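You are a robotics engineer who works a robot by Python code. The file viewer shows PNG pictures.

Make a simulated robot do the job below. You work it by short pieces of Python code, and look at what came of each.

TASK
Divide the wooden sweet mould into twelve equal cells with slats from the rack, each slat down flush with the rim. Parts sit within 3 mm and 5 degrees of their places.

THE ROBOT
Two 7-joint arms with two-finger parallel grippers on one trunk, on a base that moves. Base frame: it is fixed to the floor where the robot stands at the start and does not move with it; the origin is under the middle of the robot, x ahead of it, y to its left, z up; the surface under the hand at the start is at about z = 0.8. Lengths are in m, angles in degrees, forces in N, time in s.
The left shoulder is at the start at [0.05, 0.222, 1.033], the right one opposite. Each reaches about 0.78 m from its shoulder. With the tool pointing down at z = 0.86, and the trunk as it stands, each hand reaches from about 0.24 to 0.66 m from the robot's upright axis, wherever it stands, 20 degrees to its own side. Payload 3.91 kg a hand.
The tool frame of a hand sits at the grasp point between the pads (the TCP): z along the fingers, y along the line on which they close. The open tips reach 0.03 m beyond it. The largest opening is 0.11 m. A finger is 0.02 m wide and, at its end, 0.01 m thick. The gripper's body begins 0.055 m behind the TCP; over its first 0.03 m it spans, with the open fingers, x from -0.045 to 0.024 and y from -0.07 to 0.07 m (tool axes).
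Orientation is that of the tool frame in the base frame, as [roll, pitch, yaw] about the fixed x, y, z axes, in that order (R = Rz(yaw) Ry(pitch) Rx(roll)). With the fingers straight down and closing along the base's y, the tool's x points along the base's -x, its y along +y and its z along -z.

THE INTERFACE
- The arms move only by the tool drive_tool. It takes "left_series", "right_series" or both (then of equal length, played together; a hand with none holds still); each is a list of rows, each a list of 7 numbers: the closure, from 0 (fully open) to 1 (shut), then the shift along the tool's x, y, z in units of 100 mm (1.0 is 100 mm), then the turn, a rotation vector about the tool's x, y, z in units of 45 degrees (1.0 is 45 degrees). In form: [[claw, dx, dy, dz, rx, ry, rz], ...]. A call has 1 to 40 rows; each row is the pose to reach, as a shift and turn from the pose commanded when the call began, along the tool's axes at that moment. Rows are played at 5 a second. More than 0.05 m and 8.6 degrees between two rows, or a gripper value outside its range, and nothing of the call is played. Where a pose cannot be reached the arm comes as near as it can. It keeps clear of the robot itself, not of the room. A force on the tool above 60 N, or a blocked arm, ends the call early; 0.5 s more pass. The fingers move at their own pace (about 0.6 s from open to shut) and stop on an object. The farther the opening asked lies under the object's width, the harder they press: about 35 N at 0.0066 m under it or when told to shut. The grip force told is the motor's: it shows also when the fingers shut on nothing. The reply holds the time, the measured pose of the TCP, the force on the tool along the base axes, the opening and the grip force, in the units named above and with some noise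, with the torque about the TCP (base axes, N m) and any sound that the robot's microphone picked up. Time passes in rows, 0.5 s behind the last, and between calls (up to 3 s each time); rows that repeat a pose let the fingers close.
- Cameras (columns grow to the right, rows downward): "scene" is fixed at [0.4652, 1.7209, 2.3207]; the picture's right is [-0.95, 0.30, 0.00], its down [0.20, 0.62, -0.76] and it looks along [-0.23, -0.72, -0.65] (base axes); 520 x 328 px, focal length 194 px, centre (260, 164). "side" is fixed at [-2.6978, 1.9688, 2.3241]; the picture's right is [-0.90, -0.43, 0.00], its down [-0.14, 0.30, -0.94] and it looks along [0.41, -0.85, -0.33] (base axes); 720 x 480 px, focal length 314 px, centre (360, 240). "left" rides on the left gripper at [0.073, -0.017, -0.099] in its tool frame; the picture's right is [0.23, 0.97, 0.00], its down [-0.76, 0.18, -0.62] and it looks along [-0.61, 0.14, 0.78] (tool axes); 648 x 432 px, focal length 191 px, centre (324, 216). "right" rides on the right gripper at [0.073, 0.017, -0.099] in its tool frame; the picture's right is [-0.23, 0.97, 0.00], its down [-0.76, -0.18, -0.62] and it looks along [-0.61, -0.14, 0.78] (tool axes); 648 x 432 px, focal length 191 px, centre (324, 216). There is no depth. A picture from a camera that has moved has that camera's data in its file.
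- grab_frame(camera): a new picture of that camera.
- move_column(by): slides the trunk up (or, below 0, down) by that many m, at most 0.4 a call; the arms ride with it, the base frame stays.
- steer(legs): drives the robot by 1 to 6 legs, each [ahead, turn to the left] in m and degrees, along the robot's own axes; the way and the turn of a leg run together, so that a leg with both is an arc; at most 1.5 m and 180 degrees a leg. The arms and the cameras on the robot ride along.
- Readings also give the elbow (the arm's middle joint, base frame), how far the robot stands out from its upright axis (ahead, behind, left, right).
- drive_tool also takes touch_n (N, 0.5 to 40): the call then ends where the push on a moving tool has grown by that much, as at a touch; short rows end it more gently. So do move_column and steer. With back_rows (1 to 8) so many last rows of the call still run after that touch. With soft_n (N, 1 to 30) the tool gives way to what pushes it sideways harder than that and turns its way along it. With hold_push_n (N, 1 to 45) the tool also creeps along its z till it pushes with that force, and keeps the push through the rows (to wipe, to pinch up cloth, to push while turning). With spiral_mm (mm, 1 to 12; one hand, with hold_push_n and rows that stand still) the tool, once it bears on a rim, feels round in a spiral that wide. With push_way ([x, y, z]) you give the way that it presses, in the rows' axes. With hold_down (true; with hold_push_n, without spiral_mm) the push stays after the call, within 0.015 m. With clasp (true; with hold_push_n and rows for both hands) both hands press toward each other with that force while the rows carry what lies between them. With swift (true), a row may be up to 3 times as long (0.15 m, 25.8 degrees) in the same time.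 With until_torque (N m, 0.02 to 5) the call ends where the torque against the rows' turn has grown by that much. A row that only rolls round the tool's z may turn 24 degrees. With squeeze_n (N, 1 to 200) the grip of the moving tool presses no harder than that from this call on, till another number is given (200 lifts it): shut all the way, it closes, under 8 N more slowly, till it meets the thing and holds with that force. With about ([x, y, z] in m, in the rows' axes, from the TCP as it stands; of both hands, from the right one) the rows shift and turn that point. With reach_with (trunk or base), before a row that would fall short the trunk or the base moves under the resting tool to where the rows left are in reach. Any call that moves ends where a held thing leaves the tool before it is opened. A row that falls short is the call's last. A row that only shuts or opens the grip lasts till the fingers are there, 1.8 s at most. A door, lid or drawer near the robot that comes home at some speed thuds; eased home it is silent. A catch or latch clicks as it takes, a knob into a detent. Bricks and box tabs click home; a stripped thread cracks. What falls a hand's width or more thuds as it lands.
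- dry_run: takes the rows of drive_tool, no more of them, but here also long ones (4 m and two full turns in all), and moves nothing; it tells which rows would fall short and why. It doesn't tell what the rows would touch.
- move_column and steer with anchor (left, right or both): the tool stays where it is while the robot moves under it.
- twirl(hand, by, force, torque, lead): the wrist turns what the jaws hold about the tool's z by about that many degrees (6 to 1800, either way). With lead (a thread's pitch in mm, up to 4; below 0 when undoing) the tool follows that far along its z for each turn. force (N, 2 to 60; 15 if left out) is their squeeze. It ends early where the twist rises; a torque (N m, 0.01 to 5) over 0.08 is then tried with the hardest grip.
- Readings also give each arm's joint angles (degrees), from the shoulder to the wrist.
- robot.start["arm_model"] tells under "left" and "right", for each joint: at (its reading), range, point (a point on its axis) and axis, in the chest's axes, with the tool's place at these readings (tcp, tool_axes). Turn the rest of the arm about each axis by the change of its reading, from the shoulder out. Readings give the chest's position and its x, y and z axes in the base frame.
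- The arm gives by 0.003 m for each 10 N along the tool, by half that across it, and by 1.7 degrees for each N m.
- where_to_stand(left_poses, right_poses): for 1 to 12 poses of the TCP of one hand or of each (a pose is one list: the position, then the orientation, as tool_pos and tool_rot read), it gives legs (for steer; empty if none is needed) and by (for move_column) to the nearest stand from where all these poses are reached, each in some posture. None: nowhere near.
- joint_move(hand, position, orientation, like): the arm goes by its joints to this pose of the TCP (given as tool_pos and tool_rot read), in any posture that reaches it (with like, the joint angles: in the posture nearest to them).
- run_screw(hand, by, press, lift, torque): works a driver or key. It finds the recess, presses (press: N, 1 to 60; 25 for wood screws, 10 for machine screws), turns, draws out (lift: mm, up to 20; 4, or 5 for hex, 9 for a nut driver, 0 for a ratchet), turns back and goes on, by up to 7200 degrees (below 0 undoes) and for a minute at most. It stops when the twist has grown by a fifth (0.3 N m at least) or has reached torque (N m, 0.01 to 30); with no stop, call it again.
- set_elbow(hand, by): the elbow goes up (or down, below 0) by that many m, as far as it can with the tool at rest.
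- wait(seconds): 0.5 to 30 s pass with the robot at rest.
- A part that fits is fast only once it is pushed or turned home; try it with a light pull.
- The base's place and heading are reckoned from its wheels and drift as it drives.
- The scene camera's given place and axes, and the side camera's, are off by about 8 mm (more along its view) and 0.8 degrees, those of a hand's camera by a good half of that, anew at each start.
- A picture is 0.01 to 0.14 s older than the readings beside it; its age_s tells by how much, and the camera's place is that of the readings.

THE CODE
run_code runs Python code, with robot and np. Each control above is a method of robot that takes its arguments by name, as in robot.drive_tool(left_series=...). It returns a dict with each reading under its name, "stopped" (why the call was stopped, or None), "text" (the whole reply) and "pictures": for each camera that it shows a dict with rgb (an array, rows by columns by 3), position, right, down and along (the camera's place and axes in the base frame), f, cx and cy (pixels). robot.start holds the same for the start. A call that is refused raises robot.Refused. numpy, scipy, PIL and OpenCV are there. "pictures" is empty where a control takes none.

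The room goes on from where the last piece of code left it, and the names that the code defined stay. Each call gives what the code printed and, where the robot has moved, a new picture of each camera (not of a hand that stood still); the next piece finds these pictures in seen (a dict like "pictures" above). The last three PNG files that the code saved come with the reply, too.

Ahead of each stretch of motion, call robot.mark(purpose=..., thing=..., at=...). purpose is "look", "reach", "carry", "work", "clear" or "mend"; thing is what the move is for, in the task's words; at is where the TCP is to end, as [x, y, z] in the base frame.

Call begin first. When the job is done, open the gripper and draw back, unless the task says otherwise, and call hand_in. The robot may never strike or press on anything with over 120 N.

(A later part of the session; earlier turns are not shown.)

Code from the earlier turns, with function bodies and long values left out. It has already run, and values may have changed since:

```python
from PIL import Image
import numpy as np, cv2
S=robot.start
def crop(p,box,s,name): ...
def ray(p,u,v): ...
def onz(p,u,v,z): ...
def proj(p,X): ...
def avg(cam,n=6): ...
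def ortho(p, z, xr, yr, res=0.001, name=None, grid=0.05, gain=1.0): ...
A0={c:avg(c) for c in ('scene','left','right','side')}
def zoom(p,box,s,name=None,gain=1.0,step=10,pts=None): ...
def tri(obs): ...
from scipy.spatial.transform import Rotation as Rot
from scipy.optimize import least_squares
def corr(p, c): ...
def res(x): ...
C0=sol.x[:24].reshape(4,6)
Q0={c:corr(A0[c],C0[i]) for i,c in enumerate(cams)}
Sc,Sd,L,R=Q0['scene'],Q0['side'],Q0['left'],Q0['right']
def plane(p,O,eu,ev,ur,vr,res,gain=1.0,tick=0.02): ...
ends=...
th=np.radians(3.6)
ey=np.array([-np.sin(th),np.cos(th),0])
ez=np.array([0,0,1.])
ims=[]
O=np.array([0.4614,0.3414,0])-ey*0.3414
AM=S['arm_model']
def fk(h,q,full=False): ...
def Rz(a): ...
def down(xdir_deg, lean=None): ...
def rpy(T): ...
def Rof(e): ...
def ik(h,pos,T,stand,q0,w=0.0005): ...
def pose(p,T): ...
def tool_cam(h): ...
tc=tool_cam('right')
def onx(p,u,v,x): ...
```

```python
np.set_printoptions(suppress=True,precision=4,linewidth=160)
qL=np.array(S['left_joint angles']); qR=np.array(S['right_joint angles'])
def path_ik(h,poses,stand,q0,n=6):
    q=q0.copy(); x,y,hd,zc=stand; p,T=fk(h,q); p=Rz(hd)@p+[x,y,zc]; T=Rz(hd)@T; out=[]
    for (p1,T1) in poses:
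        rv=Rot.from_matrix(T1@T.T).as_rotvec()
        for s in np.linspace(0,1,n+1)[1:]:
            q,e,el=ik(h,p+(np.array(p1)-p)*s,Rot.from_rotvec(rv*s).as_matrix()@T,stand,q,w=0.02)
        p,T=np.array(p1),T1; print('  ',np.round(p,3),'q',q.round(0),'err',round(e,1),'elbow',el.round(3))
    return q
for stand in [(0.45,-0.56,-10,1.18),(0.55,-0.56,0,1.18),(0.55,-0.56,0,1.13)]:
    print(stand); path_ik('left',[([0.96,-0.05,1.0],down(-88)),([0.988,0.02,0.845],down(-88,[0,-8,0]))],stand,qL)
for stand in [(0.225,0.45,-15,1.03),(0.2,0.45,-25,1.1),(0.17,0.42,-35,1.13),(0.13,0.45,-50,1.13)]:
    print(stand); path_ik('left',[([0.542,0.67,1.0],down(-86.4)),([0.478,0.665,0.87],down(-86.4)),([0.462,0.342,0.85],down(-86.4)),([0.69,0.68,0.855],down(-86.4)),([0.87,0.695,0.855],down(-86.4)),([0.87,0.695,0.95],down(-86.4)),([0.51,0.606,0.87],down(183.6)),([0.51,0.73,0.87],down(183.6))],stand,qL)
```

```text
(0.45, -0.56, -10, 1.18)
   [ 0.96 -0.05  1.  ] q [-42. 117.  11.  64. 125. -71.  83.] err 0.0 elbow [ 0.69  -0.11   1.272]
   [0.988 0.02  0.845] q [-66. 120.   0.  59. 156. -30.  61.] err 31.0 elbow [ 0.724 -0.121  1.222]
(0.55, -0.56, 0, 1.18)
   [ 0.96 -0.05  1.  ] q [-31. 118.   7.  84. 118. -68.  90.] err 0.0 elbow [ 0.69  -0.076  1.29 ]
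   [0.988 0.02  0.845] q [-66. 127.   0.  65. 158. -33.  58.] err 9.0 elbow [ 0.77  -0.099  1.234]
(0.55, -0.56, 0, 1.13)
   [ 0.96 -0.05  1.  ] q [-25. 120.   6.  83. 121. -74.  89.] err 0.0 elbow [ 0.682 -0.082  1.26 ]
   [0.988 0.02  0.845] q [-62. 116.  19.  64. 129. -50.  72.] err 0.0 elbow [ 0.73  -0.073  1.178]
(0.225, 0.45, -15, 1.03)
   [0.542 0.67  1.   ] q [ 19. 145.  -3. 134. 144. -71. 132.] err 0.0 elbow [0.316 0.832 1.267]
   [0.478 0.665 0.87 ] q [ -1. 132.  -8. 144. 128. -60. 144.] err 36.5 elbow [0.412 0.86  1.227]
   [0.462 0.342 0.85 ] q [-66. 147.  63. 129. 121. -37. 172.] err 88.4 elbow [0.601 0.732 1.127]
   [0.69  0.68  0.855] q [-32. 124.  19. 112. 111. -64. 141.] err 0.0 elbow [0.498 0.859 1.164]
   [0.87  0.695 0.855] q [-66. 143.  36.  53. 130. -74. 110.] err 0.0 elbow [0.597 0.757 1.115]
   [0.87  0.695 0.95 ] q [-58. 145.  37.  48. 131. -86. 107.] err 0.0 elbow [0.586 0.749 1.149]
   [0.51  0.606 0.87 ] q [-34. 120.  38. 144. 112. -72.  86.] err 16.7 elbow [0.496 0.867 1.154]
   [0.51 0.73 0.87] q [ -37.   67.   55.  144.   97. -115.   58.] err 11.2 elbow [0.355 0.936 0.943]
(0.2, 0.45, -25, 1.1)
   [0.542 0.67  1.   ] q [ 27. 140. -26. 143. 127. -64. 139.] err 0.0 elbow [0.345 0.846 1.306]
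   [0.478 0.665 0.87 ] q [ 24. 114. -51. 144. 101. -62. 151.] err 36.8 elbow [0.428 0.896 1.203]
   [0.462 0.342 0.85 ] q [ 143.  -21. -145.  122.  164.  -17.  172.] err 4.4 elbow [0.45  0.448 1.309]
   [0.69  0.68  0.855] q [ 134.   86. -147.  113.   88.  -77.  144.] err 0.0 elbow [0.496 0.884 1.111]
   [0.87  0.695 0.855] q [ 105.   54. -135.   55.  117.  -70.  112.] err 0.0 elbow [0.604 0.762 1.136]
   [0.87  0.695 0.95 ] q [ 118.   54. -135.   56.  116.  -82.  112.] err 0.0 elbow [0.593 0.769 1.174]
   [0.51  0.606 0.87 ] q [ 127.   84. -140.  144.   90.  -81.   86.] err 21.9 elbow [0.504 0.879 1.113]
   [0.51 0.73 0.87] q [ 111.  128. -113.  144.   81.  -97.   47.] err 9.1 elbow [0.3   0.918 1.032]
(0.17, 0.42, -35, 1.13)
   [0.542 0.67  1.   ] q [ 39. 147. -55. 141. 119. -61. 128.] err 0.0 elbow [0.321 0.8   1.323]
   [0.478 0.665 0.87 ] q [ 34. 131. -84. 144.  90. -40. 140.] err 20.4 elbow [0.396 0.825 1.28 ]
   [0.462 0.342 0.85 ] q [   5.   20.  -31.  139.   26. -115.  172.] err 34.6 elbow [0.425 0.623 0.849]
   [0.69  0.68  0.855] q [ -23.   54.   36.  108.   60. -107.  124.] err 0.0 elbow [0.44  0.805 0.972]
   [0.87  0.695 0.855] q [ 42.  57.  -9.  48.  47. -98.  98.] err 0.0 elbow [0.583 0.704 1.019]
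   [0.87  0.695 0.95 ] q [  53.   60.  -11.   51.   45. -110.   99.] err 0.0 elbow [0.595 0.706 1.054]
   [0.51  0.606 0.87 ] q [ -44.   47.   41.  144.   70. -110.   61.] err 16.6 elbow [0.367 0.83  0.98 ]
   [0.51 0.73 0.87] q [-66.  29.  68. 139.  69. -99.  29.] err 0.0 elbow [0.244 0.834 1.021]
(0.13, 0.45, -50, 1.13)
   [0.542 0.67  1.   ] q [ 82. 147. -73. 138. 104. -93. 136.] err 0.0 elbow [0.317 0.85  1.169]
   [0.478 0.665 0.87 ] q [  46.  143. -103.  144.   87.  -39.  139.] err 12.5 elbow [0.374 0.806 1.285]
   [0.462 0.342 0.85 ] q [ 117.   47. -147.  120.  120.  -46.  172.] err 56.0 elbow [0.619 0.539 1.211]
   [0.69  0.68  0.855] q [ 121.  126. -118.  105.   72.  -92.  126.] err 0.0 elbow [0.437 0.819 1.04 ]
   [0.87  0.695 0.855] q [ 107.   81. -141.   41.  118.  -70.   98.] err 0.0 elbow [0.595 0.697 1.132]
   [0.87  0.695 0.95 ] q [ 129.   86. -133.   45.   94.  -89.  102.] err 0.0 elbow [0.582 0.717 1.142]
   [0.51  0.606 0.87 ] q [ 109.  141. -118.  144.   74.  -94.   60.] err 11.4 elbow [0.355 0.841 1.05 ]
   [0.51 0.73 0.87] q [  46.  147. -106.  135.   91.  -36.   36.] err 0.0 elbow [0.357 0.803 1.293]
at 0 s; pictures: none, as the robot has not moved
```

```python
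def show(r,keys=None):
    print(r['text'])
robot.mark(purpose="reach",thing="long slat by the wall",at=[0.99,0.02,0.845])
r=robot.move_column(by=0.08); print(r['stopped'],r['chest position'])
r=robot.steer(legs=[[0,-80],[0.15,0],[0.698,80]]); show(r)
last=r
```

```text
None [-0.0004, 0.0006, 1.1124]
time: 10.0
left_tool_pos: [0.798, -0.2108, 1.1407]
left_tool_rot: [180.0, 0.0, 176.4]
left_wrist_force: [-0.4, 0.7, -0.1]
left_wrist_torque: [0.04, -0.01, 0.01]
left_width: 0.1099
left_gripper_force: 0.1
left_joint angles: [10.4, 116.9, 15.1, 109.7, 124.7, -103.2, 25.2]
left_elbow: [0.5444, -0.0878, 1.2544]
right_tool_pos: [0.8723, -0.5758, 1.2346]
right_tool_rot: [-180.0, -0.1, 176.3]
right_wrist_force: [-0.5, 0.6, 0.8]
right_wrist_torque: [0.0, 0.01, -0.03]
right_width: 0.11
right_gripper_force: 0.1
right_joint angles: [126.6, 0.9, -81.0, 58.6, 118.9, -115.2, 67.3]
right_elbow: [0.7437, -0.796, 1.2948]
trunk travel left (down, up): [-0.355, 0.128]
robot x, y, heading: [0.4724, -0.5716, -3.8]
stands out: [0.447, 0.293, 0.557, 0.293]
chest position: [0.4708, -0.573, 1.1127]
chest axes: [[0.9979, -0.0655, 0.0001], [0.0655, 0.9979, -0.0002], [0.0, 0.0002, 1.0]]
cut short: leg 3
at 10 s; pictures: scene, right, left, side
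```

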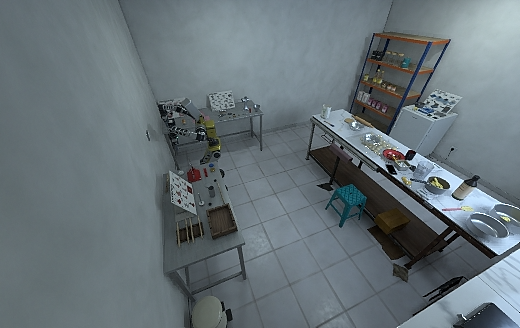

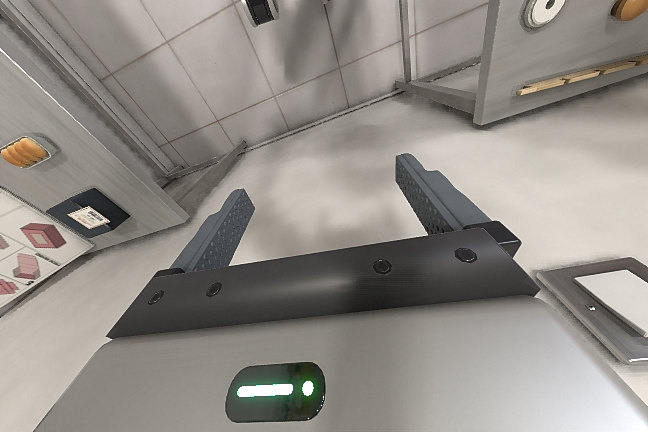

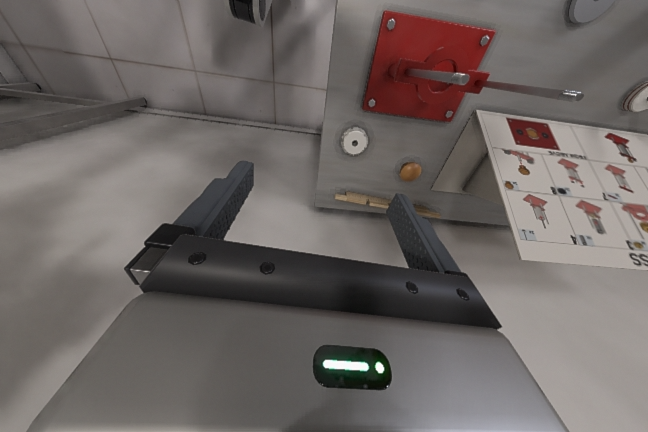

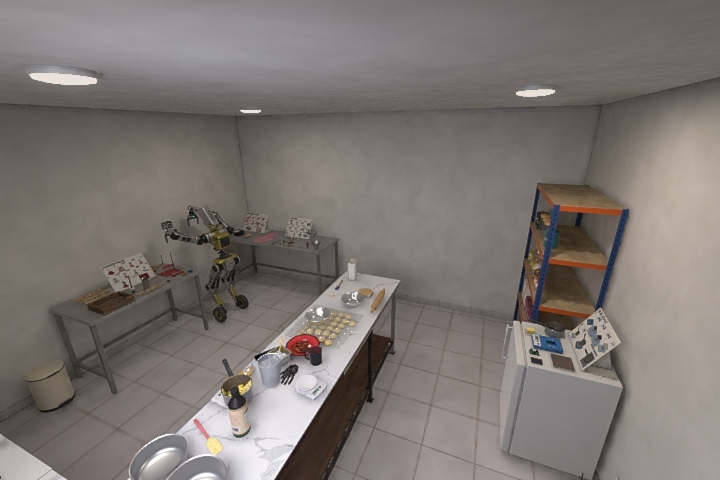

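```python
print(r['stopped'], [k for k in r])
A1={c:avg(c,8) for c in ('left','right','scene')}
zoom(A1['left'],(300,110,520,250),6,'a.png',1.3)
zoom(A1['right'],(380,0,648,140),5,'b.png',1.2)
zoom(A1['scene'],(140,85,260,205),9,'c.png',1.8)
for c in ('left','right'): print(A1[c]['position'],seen[c]['position'])
```

```text
None ['stopped', 'text', 'time', 'left_tool_pos', 'left_tool_rot', 'left_wrist_force', 'left_wrist_torque', 'left_width', 'left_gripper_force', 'left_joint angles', 'left_elbow', 'right_tool_pos', 'right_tool_rot', 'right_wrist_force', 'right_wrist_torque', 'right_width', 'right_gripper_force', 'right_joint angles', 'right_elbow', 'trunk travel left (down, up)', 'robot x, y, heading', 'stands out', 'chest position', 'chest axes', 'cut short', 'pictures']
[ 0.7226 -0.2237  1.2392] [ 0.7226 -0.2237  1.2392]
[ 0.801  -0.5539  1.3327] [ 0.801  -0.5539  1.3327]
at 10 s; pictures: a.png, b.png, c.png
```

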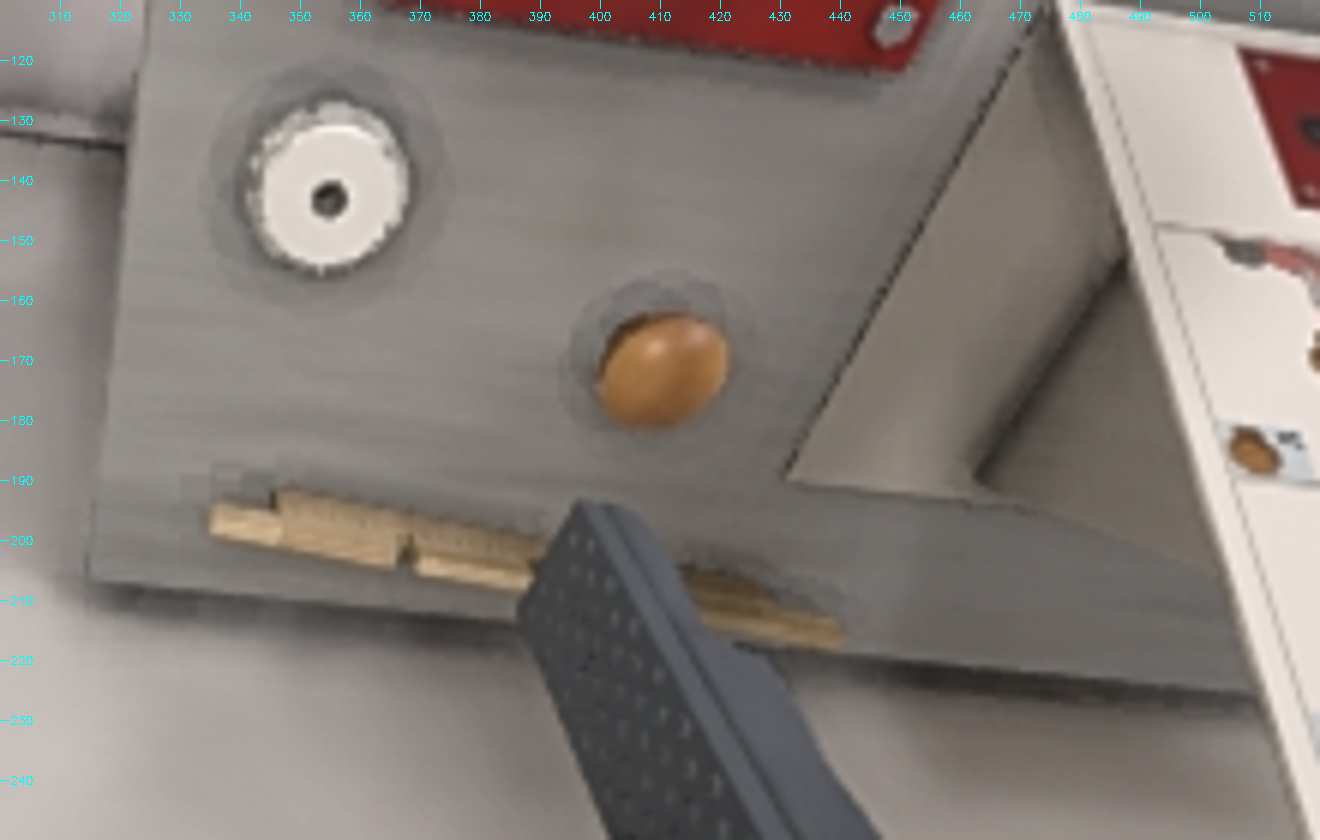

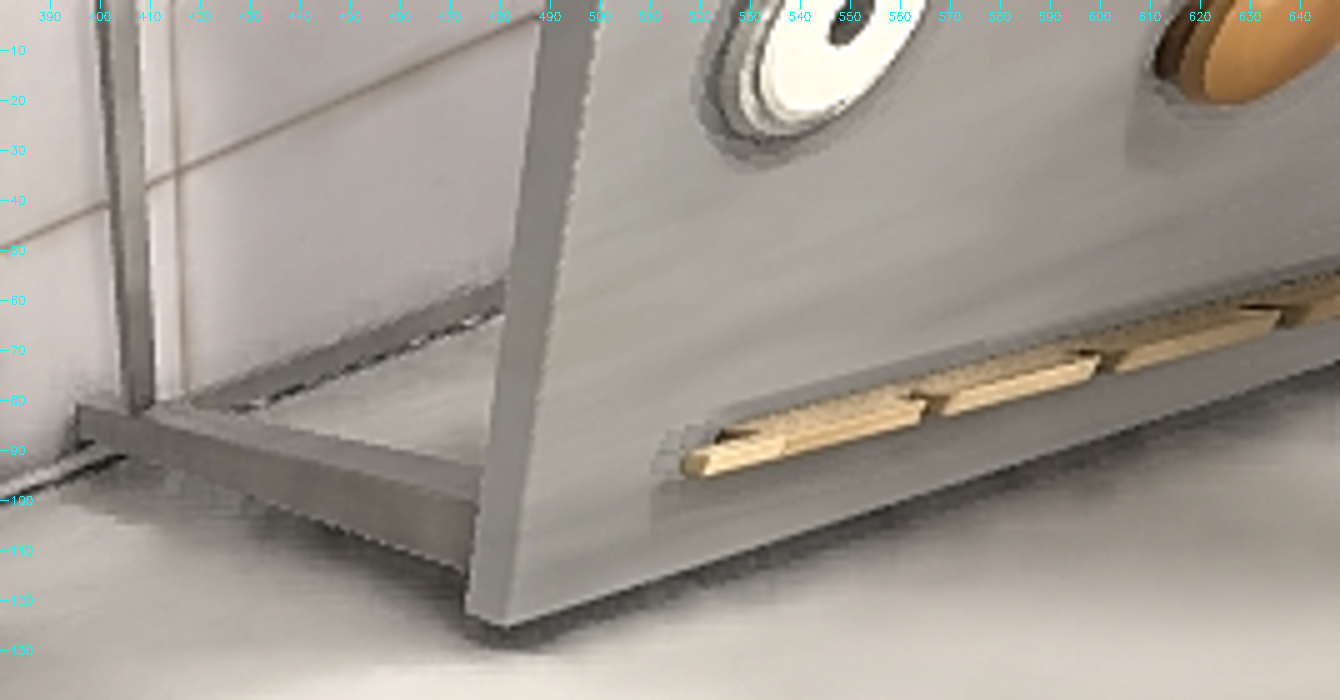

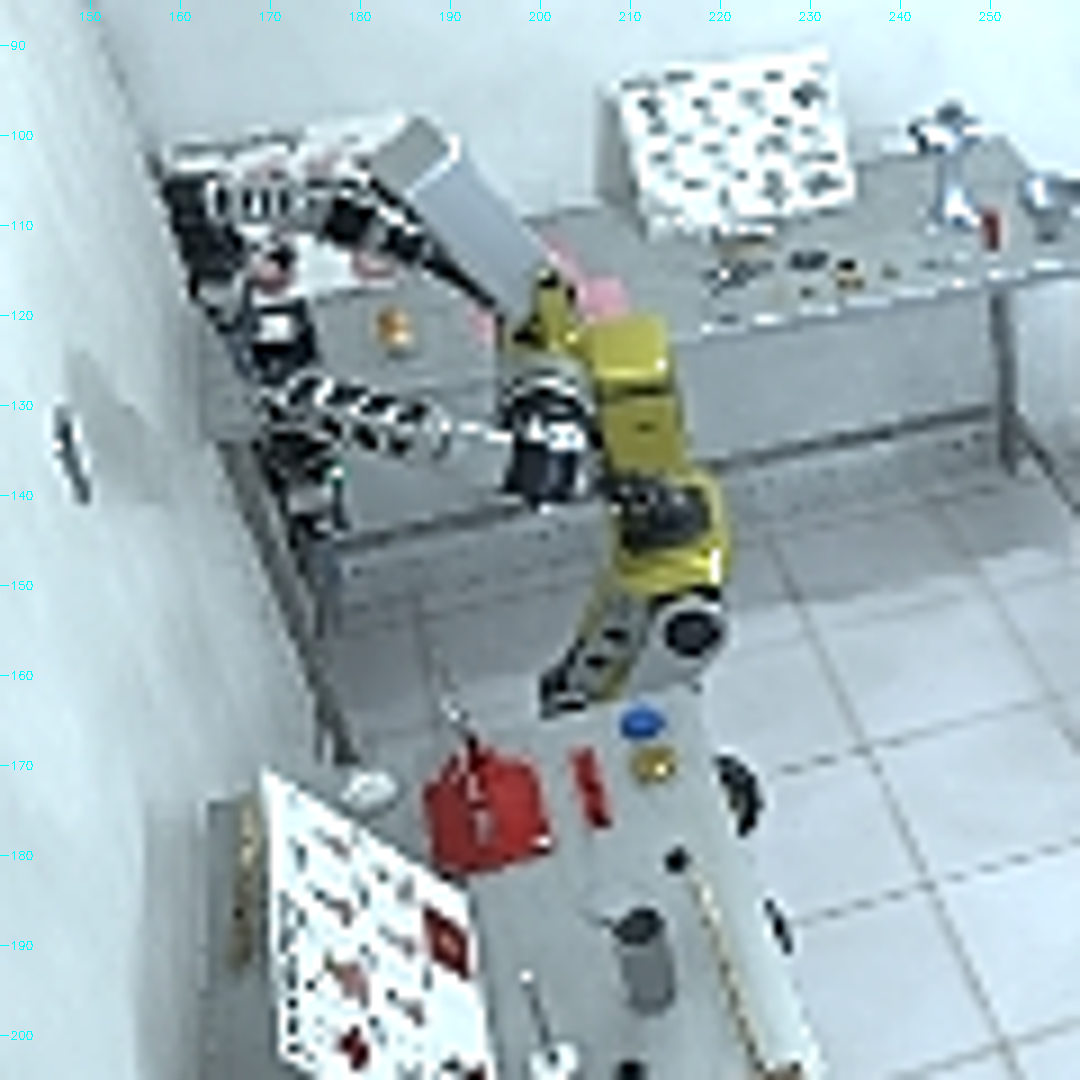

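```python
CC={'left':C0[0].copy(),'right':C0[1].copy()}
L1,R1=corr(A1['left'],CC['left']),corr(A1['right'],CC['right'])
for nm,a,b in [('end',(521.5,92.8),(335,198)),('n1',(566,81),(367.7,203.3)),('tab corner',(481.5,125),(315,206.7)),('white',(549.5,3.5),(355,143.2)),('body corner',(523.5,87),(346,191.7))]:
    X,e=tri([(R1,*a),(L1,*b)]); print(nm,X,e)
for nm,c,uv in [('end',L1,(335,198)),('n1',L1,(367.7,203.3)),('end2',L1,(440.5,216.8)),('end',R1,(521.5,92.8)),('n1',R1,(566,81)),('n2',R1,(601.5,72.5)),('n3',R1,(638,63.5))]:
    print(nm,onz(c,*uv,0.832))
for nm,c,uv in [('tab',L1,(315,206.7)),('tab',L1,(505,225)),('tab',R1,(481.5,125)),('tab',R1,(647,72)),('card foot',L1,(431,190)),('card BR',L1,(476,110))]:
    print(nm,onz(c,*uv,0.8))
ortho(L1,0.0,(0.8,1.3),(-1.3,-0.1),0.001,'a.png',gain=1.4)
ortho(R1,0.0,(0.8,1.3),(-1.3,-0.1),0.001,'b.png',gain=1.2)
zoom(A1['left'],(340,0,648,280),4,'c.png',1.2,step=20)
```

```text
end [ 0.9752 -0.1534  0.8362] [array([-0., -0.]), array([0., 0.])]
n1 [ 0.98   -0.0653  0.8316] [array([0. , 0.1]), array([-0. , -0.1])]
tab corner [ 1.0398 -0.197   0.7955] [array([-0.1, -0.1]), array([0. , 0.1])]
white [ 0.8396 -0.136   0.8195] [array([0.1, 0.3]), array([-0. , -0.2])]
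body corner [ 0.9768 -0.1206  0.7958] [array([-0.2, -0.3]), array([0.1, 0.3])]
end [ 0.9778 -0.1527  0.832 ]
n1 [ 0.9799 -0.0654  0.832 ]
end2 [0.9906 0.146  0.832 ]
end [ 0.9767 -0.15    0.832 ]
n1 [ 0.9797 -0.0659  0.832 ]
n2 [ 0.9839 -0.0016  0.832 ]
n3 [0.9874 0.0613 0.832 ]
tab [ 1.0362 -0.1974  0.8   ]
tab [1.0092 0.3879 0.8   ]
tab [ 1.0382 -0.1998  0.8   ]
tab [1.0235 0.1301 0.8   ]
card foot [0.9312 0.1005 0.8   ]
card BR [0.7404 0.0955 0.8   ]
at 10 s; pictures: a.png, b.png, c.png
```

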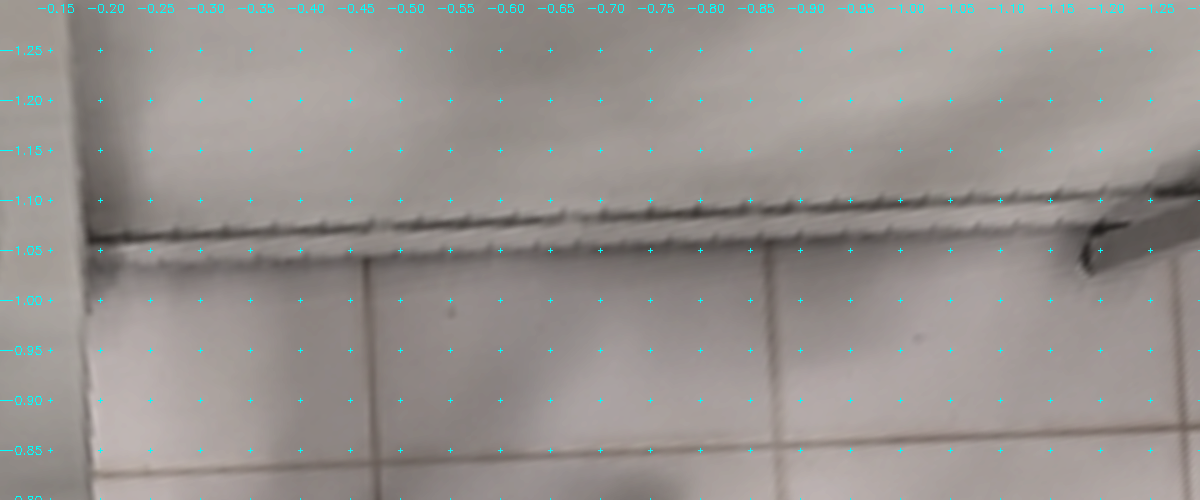

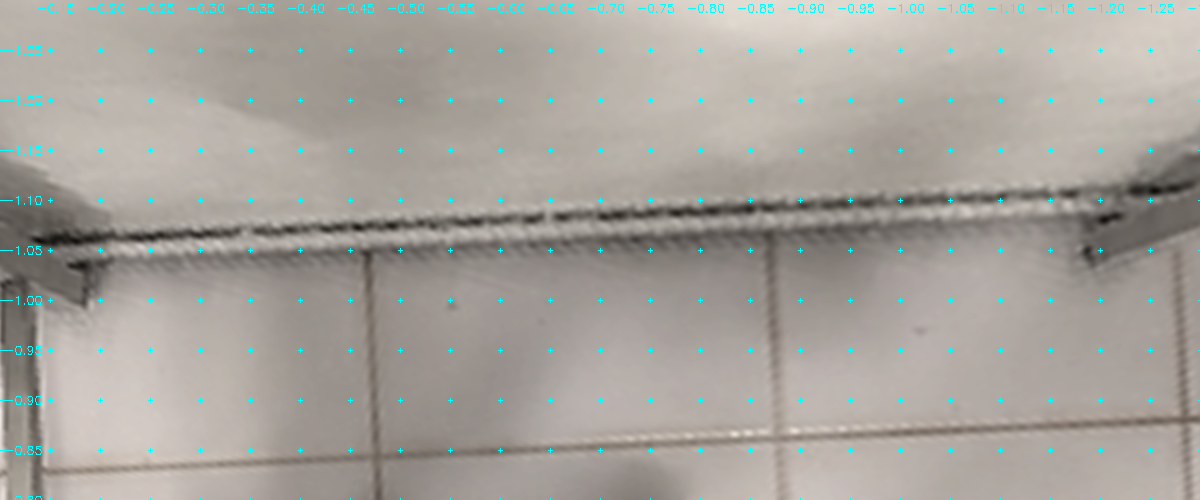

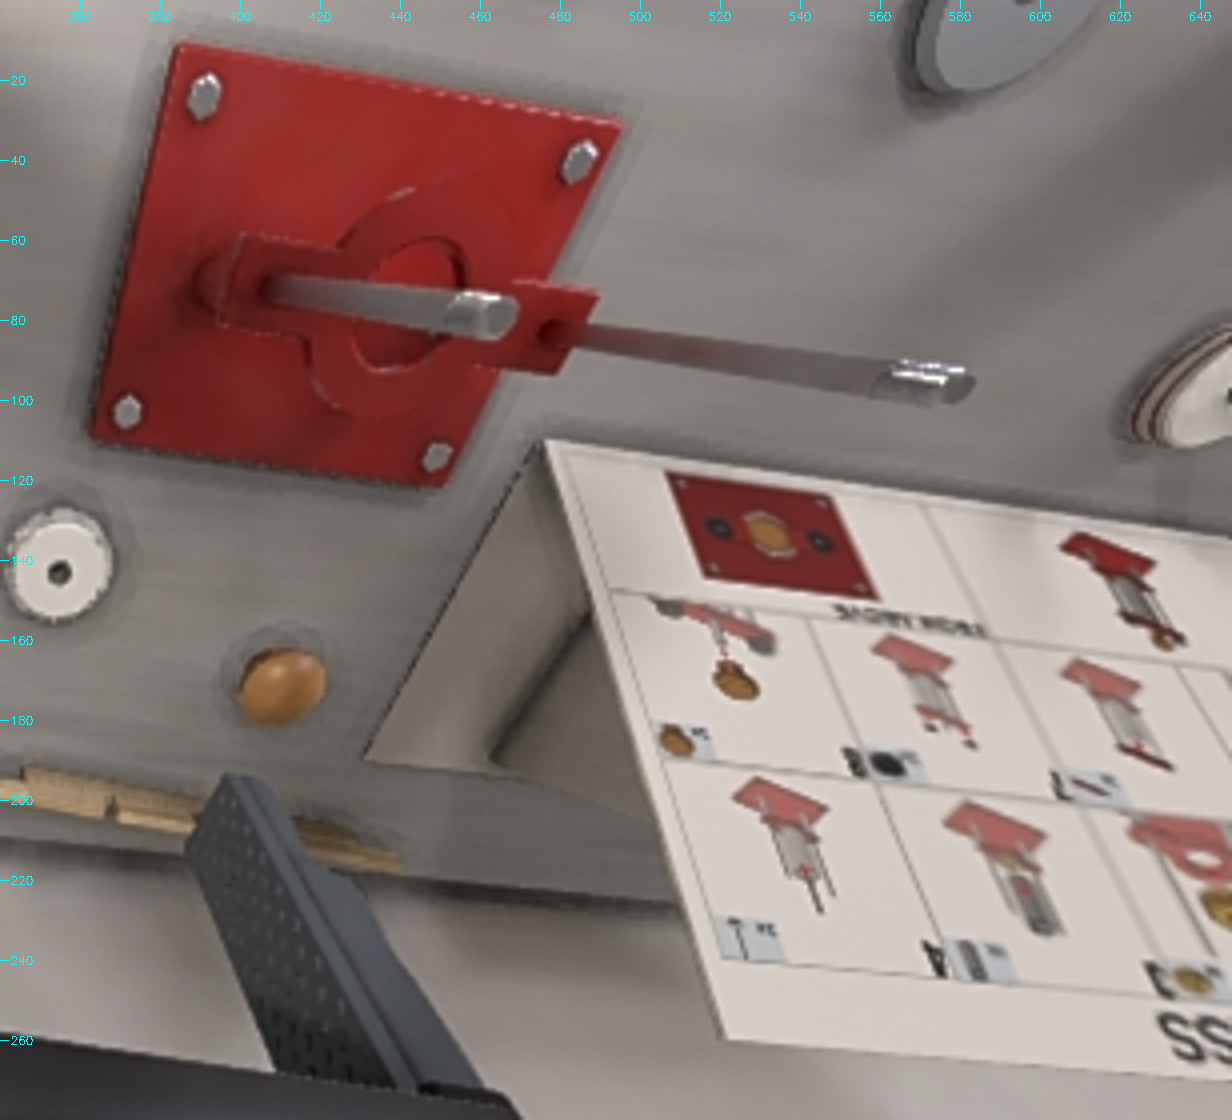

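```python
from scipy.interpolate import CubicSpline, PchipInterpolator
def meas(r,h):
    return np.array(r[h+'_tool_pos']),Rof(r[h+'_tool_rot'])
def meas2(r,h,pic=None):
    # mean of the TCP reading and the pose implied by the camera's given place
    p,T=meas(r,h)
    if pic is not None:
        p2=pic['position']-T@np.array([0.073,0.017 if h=='right' else -0.017,-0.099]); p=(p+p2)/2
    return p,T
CMD={}
for h in ('left','right'): CMD[h]=meas2(last,h,A1[h])
CLAW={'left':0.0,'right':0.0}
def cl(w): return float(np.clip(1-w/0.11,0,1))
def plan(h,wps,vmax=0.04,wmax=7.0,n=None,hold=0,ease=True):
    # wps: list of (pos,T,claw); smooth path through them, from the commanded pose
    p0,T0=CMD[h]
    K=[np.r_[CLAW[h],0,0,0,0,0,0]]
    for p,T,c in wps:
        K.append(np.r_[K[-1][0] if c is None else c,np.array(p)-p0,Rot.from_matrix(T0.T@T).as_rotvec()])
    K=np.array(K); d=np.diff(K,axis=0)
    seg=np.maximum.reduce([np.linalg.norm(d[:,1:4],axis=1)/vmax,np.degrees(np.linalg.norm(d[:,4:],axis=1))/wmax,np.abs(d[:,0])/0.3,np.full(len(d),0.05)])
    s=np.r_[0,np.cumsum(seg)]
    f=PchipInterpolator(s,K,axis=0)
    N=n or max(1,int(np.ceil(s[-1]*(1.25 if ease else 1))))
    while True:
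        t=np.linspace(0,1,N+1)
        u=(0.6*t+0.4*(3*t**2-2*t**3)) if ease else t
        Y=f(u*s[-1]); dd=np.diff(Y,axis=0)
        ang=[np.degrees((Rot.from_rotvec(Y[i,4:]).inv()*Rot.from_rotvec(Y[i+1,4:])).magnitude()) for i in range(N)]
        if np.linalg.norm(dd[:,1:4],axis=1).max()<0.048 and max(ang)<8.3: break
        N+=1
    rows=[[float(np.clip(y[0],0,1))]+list(map(float,T0.T@y[1:4]/0.1))+list(map(float,y[4:]/np.radians(45))) for y in Y[1:]]
    rows+= [rows[-1]]*hold
    return rows
def commit(h,rows):
    p0,T0=CMD[h]; y=np.array(rows[-1])
    CMD[h]=(p0+T0@y[1:4]*0.1,T0@Rot.from_rotvec(y[4:]*np.radians(45)).as_matrix()); CLAW[h]=y[0]
def brief(r,h):
    print(h,'t',r['time'],'stopped',r['stopped'],'pos',r[h+'_tool_pos'],'rot',r[h+'_tool_rot'],'F',r[h+'_wrist_force'],'M',r[h+'_wrist_torque'],'w',r[h+'_width'],'g',r[h+'_gripper_force'],'\n  q',r[h+'_joint angles'],'elbow',r[h+'_elbow'],'chest',r['chest position'],'cmd',CMD[h][0],rpy(CMD[h][1]).round(2))
    for k in r:
        if k not in S and k!='pictures': print('  ',k,r[k])
def go(h,rows,**kw):
    global last
    r=robot.drive_tool(**{h+'_series':rows},**kw); last=r
    commit(h,rows)
    if r['stopped']: CMD[h]=meas(r,h)
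    brief(r,h); return r
ya=np.radians(87.25); sa=np.array([np.cos(ya),np.sin(ya),0])
Tg=down(-92.75,-22*sa)
G=np.array([0.984,-0.002,0.823]); Pg=G-0.022*Tg[:,2]
pre=Pg-0.07*Tg[:,2]
print(Pg,pre)
rows=plan('left',[(pre,Tg,cl(0.035)),(Pg,Tg,None)])
print(len(rows),robot.dry_run(left_series=rows)['text'])
path_ik('left',[(pre,Tg),(Pg,Tg)],(0.471,-0.573,-3.8,1.1127),qL)
```

```text
[ 0.9758 -0.0016  0.8434] [ 0.9496 -0.0003  0.9083]
20 every row is in reach
   [ 0.95  -0.     0.908] q [ 25.  79. -17.  72.  83. -74.  76.] err 0.0 elbow [ 0.599 -0.067  1.063]
   [ 0.976 -0.002  0.843] q [ 31.  68. -21.  63.  75. -70.  72.] err 0.0 elbow [ 0.63  -0.087  1.022]
at 10 s; pictures: scene, side
```

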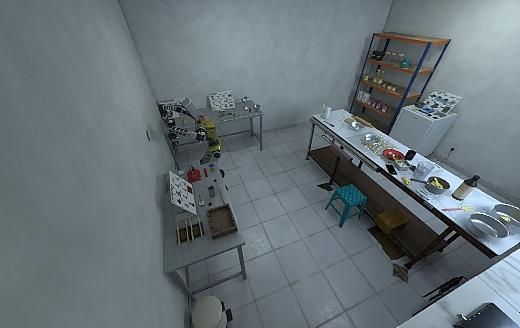

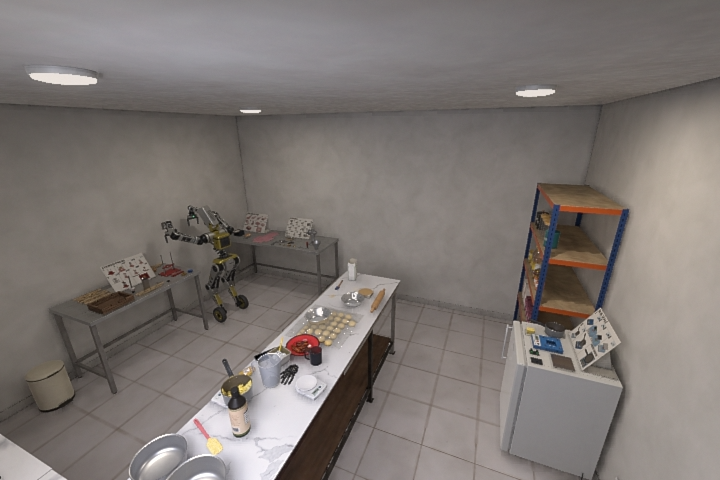

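```python
rods=[onz(L1,463,78.5,1.032),onz(L1,578,96,1.032)]; print(rods)
def ik_el(h,pos,T,stand,q0,elz):
    x,y,hd,zc=stand; Rb=Rz(hd); pc=Rb.T@(np.array(pos)-[x,y,zc]); Tc=Rb.T@T
    lo,hi=np.array(AM[h]['range']).T
    def f(q):
        p,t,pts=fk(h,q,True); return np.r_[(p-pc)*1000,np.degrees(Rot.from_matrix(Tc.T@t).as_rotvec())*2,(pts[3][2]+zc-elz)*100]
    s=least_squares(f,np.clip(q0,lo+1,hi-1),bounds=(lo,hi),max_nfev=80)
    p,t,pts=fk(h,s.x,True)
    return s.x,np.linalg.norm(s.fun[:6]),[Rb@a+[x,y,zc] for a in pts]
def clear(pts):
    A=np.array([pts[1]+(pts[3]-pts[1])*s for s in np.linspace(0,1,30)]+[pts[3]+(pts[5]-pts[3])*s for s in np.linspace(0,1,30)])
    out=[]
    for rd in rods:
        d=A-rd; d[:,2]=np.maximum(d[:,2],0); out.append(np.linalg.norm(d,axis=1).min())
    return np.round(out,3)
for stand in [(0.471,-0.573,-3.8,1.1127),(0.471,-0.573,-3.8,1.18)]:
  print(stand)
  for q0 in ([-40,115,10,65,130,-60,70],[100,60,-120,65,110,-60,70]):
    for elz in (1.1,1.15,1.2,1.25):
        q,e,pts=ik_el('left',Pg,Tg,stand,np.array(q0,float),elz); print(elz,q.round(0),round(e,1),pts[3],clear(pts))
```

```text
[array([ 0.7086, -0.1002,  1.032 ]), array([0.7031, 0.0141, 1.032 ])]
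(0.471, -0.573, -3.8, 1.1127)
1.1 [-66. 108.  33.  63. 124. -43.  67.] 0.4 [ 0.6551 -0.0825  1.1393] [0.086 0.101]
1.15 [-62. 111.  24.  63. 131. -41.  64.] 0.0 [ 0.6631 -0.0875  1.15  ] [0.092 0.109]
1.2 [-57. 123.  -1.  63. 164. -34.  47.] 0.3 [ 0.6965 -0.1136  1.1836] [0.115 0.139]
1.25 [-56. 123.  -2.  63. 164. -33.  48.] 1.2 [ 0.6968 -0.1143  1.1853] [0.116 0.14 ]
1.1 [  84.   77. -103.   63.  104.  -52.   72.] 0.0 [ 0.6382 -0.0747  1.1   ] [0.065 0.079]
1.15 [ 114.   72. -147.   62.  124.  -43.   67.] 0.1 [ 0.6558 -0.0828  1.139 ] [0.086 0.101]
1.2 [ 114.   72. -147.   62.  124.  -43.   67.] 0.3 [ 0.6561 -0.083   1.1391] [0.086 0.101]
1.25 [ 114.   72. -147.   62.  124.  -43.   67.] 0.6 [ 0.6564 -0.0831  1.1392] [0.086 0.102]
(0.471, -0.573, -3.8, 1.18)
1.1 [-66. 121.   4.  66. 164. -20.  46.] 16.9 [ 0.7001 -0.1096  1.224 ] [0.131 0.147]
1.15 [-66. 121.   4.  66. 164. -20.  46.] 16.8 [ 0.7008 -0.1102  1.2243] [0.131 0.148]
1.2 [-66. 121.   4.  66. 164. -20.  47.] 16.8 [ 0.7015 -0.1107  1.2246] [0.132 0.149]
1.25 [-66. 121.   3.  66. 164. -20.  47.] 16.8 [ 0.7023 -0.1113  1.225 ] [0.132 0.149]
1.1 [ 42.  70. -53.  55.  90. -54.  69.] 0.0 [ 0.6422 -0.0877  1.1   ] [0.059 0.087]
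1.15 [  78.   71. -111.   55.  117.  -41.   65.] 0.0 [ 0.6627 -0.0864  1.15  ] [0.092 0.108]
1.2 [  98.   66. -147.   55.  142.  -34.   55.] 0.2 [ 0.6871 -0.0976  1.1815] [0.114 0.131]
1.25 [  98.   66. -147.   56.  142.  -34.   56.] 0.6 [ 0.6866 -0.0973  1.1819] [0.114 0.131]
at 10 s; pictures: none, as the robot has not moved
```

```python
robot.mark(purpose="reach",thing="long slat by the wall",at=[float(v) for v in Pg])
hi_=Pg-0.14*Tg[:,2]
rows=plan('left',[(hi_,Tg,cl(0.04))])
r=go('left',rows)
```

```text
left t 13.9 stopped None pos [0.9239, 0.002, 0.9729] rot [-158.0, 0.2, -92.6] F [-0.8, -0.5, -0.4] M [-0.04, -0.02, 0.02] w 0.04 g 0.0 
  q [22.9, 90.9, -16.8, 77.8, 93.7, -74.6, 78.2] elbow [0.5731, -0.0558, 1.12] chest [0.4711, -0.5733, 1.1127] cmd [0.9234 0.0009 0.9732] [-158.      0.    -92.75]
   left joints allow a turn about the tool's z of [250.0, -90.0]
at 14 s; pictures: scene, left, side
```

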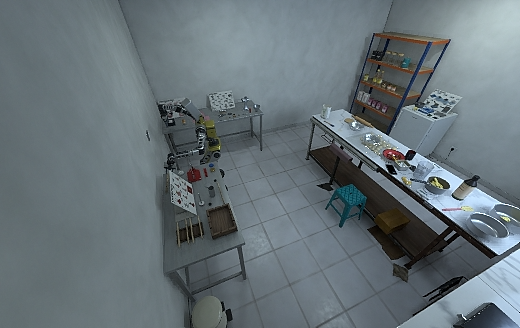

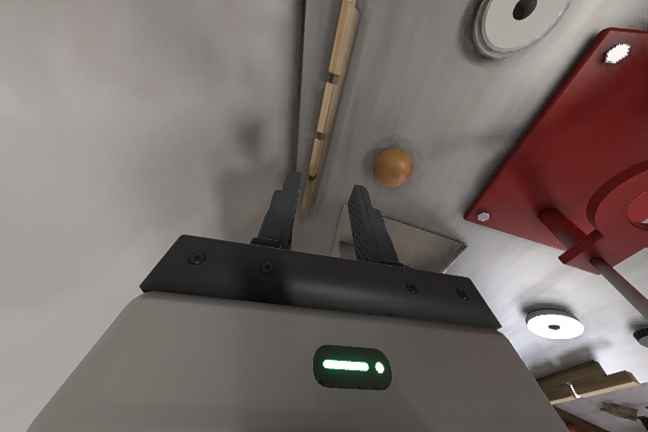

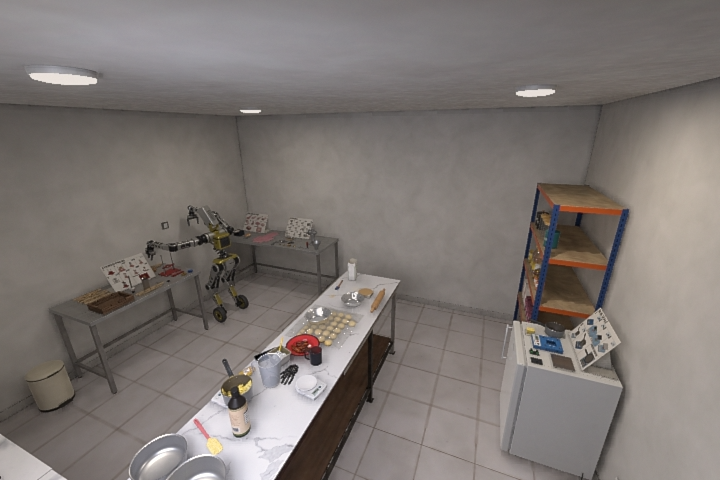

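```python
st=(0.471,-0.573,-3.8,1.1127)
qn=np.array(last['left_joint angles'])
print('check mimic'); path_ik('left',[(hi_,Tg)],st,qL,n=30)
def track(h,q,stand,poses,n=20):
    x,y,hd,zc=stand; p,T=fk(h,q); p=Rz(hd)@p+[x,y,zc]; T=Rz(hd)@T
    for p1,T1 in poses:
        rv=Rot.from_matrix(T1@T.T).as_rotvec()
        for s in np.linspace(0,1,n+1)[1:]:
            q,e,el=ik(h,p+(np.array(p1)-p)*s,Rot.from_rotvec(rv*s).as_matrix()@T,stand,q,w=0.02)
        p,T=np.array(p1),T1
        pts=[Rz(hd)@a+[x,y,zc] for a in fk(h,q,True)[2]]
        print('   ->',p.round(3),q.round(0),round(e,1),pts[3],clear(pts))
    return q
for elz in (1.2,1.24,1.28):
    q=qn.copy()
    for z in np.linspace(1.12,elz,12): q,e,pts=ik_el('left',hi_,Tg,st,q,z)
    print(elz,q.round(0),pts[3]); track('left',q,st,[(pre,Tg),(Pg,Tg)])
A2={'left':avg('left',8)}
zoom(A2['left'],(250,0,450,260),4,'a.png',1.4)
```

```text
check mimic
   [0.923 0.001 0.973] q [ 20.  92. -16.  78.  95. -73.  78.] err 0.0 elbow [ 0.572 -0.059  1.124]
1.2 [ -3. 108. -13.  78. 118. -57.  73.] [ 0.5786 -0.0726  1.2   ]
   -> [ 0.95  -0.     0.908] [-31. 107.   5.  72. 121. -48.  70.] 0.0 [ 0.6168 -0.0751  1.1781] [0.123 0.12 ]
   -> [ 0.976 -0.002  0.843] [-61. 112.  20.  63. 135. -40.  62.] 0.0 [ 0.667  -0.0902  1.1553] [0.095 0.113]
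1.24 [-10. 118. -19.  78. 135. -49.  65.] [ 0.5955 -0.0915  1.24  ]
   -> [ 0.95  -0.     0.908] [-31. 114.  -5.  72. 135. -43.  64.] 0.0 [ 0.6322 -0.0878  1.2047] [0.134 0.135]
   -> [ 0.976 -0.002  0.843] [-58. 116.  12.  63. 144. -37.  58.] 0.0 [ 0.676  -0.0967  1.1656] [0.102 0.121]
1.28 [-20. 130. -28.  78. 164. -42.  48.] [ 0.6306 -0.1266  1.28  ]
   -> [ 0.95  -0.     0.908] [-36. 125. -18.  72. 164. -37.  48.] 0.0 [ 0.6649 -0.1165  1.2375] [0.15  0.155]
   -> [ 0.976 -0.002  0.843] [-57. 122.  -1.  63. 164. -34.  47.] 0.0 [ 0.6964 -0.1134  1.183 ] [0.115 0.138]
at 14 s; pictures: a.png
```

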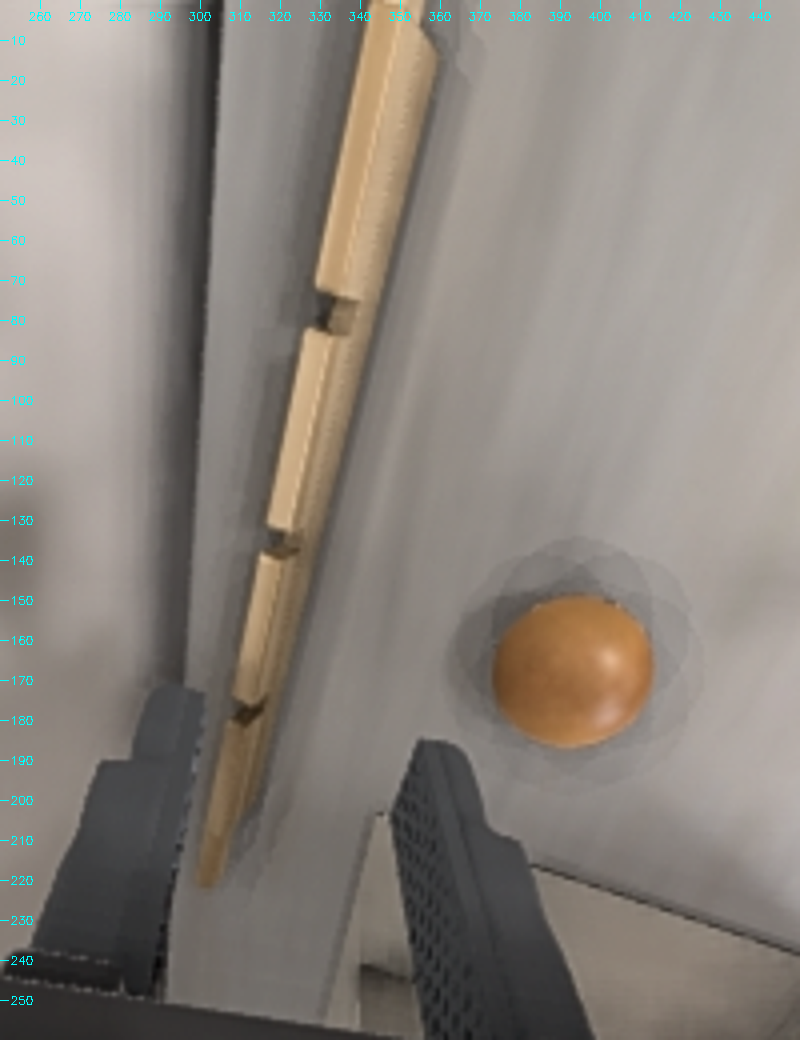

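```python
def nominal_tool_cam(h):
    # camera axes in the tool frame from pictures and readings
    T=Rof(S[h+'_tool_rot']); c=S['pictures'][h]
    q=dict(c); q['position']=np.array([0.073,0.017 if h=='right' else -0.017,-0.099])
    for k in ('right','down','along'): q[k]=T.T@c[k]
    return q
TC={h:nominal_tool_cam(h) for h in ('left','right')}
print(TC['left']['right'],TC['left']['down'],TC['left']['along'])
T_=Rof(last['left_tool_rot']); print([T_.T@A2['left'][k] for k in ('right','down','along')], T_.T@(A2['left']['position']-last['left_tool_pos']))
tl=corr(TC['left'],CC['left'])
for uv in [(301.5,173),(354.5,185),(347.5,202),(295,195)]: print(uv,onz(tl,*uv,0.03),onz(TC['left'],*uv,0.03))
L2=corr(A2['left'],CC['left'])
for nm,uv in [('n1',(331.8,77.8)),('n2',(319.7,135.3)),('n3',(310.8,177)),('end2',(301.7,221.5))]: print(nm,onz(L2,*uv,0.831))
print(tri([(L2,331.8,77.8),(L1,367.7,203.3),(R1,566,81)]),tri([(L2,319.7,135.3),(R1,601.5,72.5)]),tri([(L2,301.7,221.5),(L1,440.5,216.8)]))
for uv in [(305,10),(300,110),(296,170)]: print('table edge',onz(L2,*uv,0.8))
for uv in [(359.5,14),(315,200)]: print('slat foot',onz(L2,*uv,0.8))
print('knob',tri([(L2,393.3,167.5),(L1,410.7,171.5)]))
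```

```text
[ 0.2283  0.9736 -0.0004] [-0.7613  0.1783 -0.6235] [-0.6069  0.1426  0.7819]
[array([ 0.2263,  0.9741, -0.0012]), array([-0.7625,  0.1764, -0.6225]), array([-0.6061,  0.1418,  0.7826])] [ 0.0731 -0.0164 -0.0993]
(301.5, 173) [ 0.0108 -0.0194  0.03  ] [ 0.0084 -0.0187  0.03  ]
(354.5, 185) [0.0101 0.0224 0.03  ] [0.0078 0.0223 0.03  ]
(347.5, 202) [-0.0064  0.0219  0.03  ] [-0.0085  0.0219  0.03  ]
(295, 195) [-0.0095 -0.0215  0.03  ] [-0.0116 -0.0208  0.03  ]
n1 [ 0.9841 -0.0678  0.831 ]
n2 [ 0.9872 -0.0062  0.831 ]
n3 [0.9904 0.0545 0.831 ]
end2 [0.9943 0.143  0.831 ]
(array([ 0.9805, -0.0669,  0.8335]), [array([2.1, 1.7]), array([-0.5,  0.4]), array([-0. ,  0.6])]) (array([ 0.9829, -0.0085,  0.8387]), [array([1.1, 0.2]), array([-0.1,  0.7])]) (array([1.0006, 0.1585, 0.8159]), [array([-0.3,  0.7]), array([-0.5, -0.3])])
table edge [ 1.0393 -0.1207  0.8   ]
table edge [ 1.0337 -0.0226  0.8   ]
table edge [1.0304 0.0679 0.8   ]
slat foot [ 0.9771 -0.1246  0.8   ]
slat foot [0.9875 0.1112 0.8   ]
knob (array([0.8844, 0.0114, 0.817 ]), [array([0.2, 2. ]), array([-1.2,  0.2])])
at 14 s; pictures: none, as the robot has not moved
```

```python
G=np.array([0.9868,-0.005,0.824]); Pg=G-0.022*Tg[:,2]
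robot.mark(purpose="reach",thing="long slat by the wall",at=[float(v) for v in Pg])
r=robot.set_elbow(hand='left',by=0.13); last=r; brief(r,'left')
if r['left_elbow'][2]>1.21:
    r=go('left',plan('left',[(Pg-0.045*Tg[:,2],Tg,cl(0.03))],vmax=0.02))
```

```text
left t 15.6 stopped None pos [0.9237, 0.0022, 0.9728] rot [-158.1, 0.2, -92.7] F [0.6, 0.4, -0.8] M [-0.02, -0.03, 0.02] w 0.04 g 0.0 
  q [-12.8, 120.4, -20.8, 77.9, 140.4, -46.9, 62.3] elbow [0.6014, -0.0973, 1.2521] chest [0.4709, -0.5715, 1.1137] cmd [0.9234 0.0009 0.9732] [-158.      0.    -92.75]
left t 17.2 stopped None pos [0.9634, -0.0047, 0.8872] rot [-158.2, -0.1, -92.7] F [-0.3, 0.9, 1.0] M [-0.02, 0.01, 0.04] w 0.03 g 0.1 
  q [-41.1, 115.8, 0.0, 69.6, 140.0, -39.7, 62.0] elbow [0.652, -0.0943, 1.1963] chest [0.4711, -0.5716, 1.1136] cmd [ 0.9617 -0.0038  0.8861] [-158.      0.    -92.75]
   left joints allow a turn about the tool's z of [240.0, -120.0]
at 17 s; pictures: scene, left, side
```

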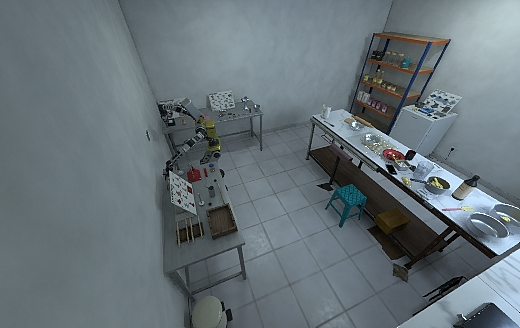

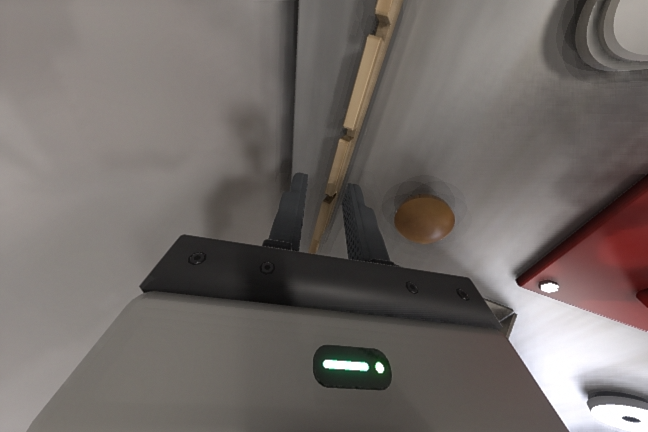

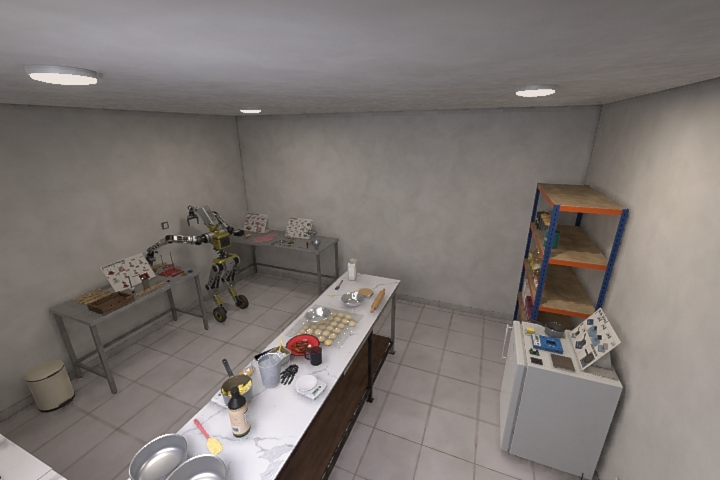

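```python
A3={'left':avg('left',8)}
zoom(A3['left'],(270,0,430,260),5,'a.png',1.7)
```

```text
at 17 s; pictures: a.png
```

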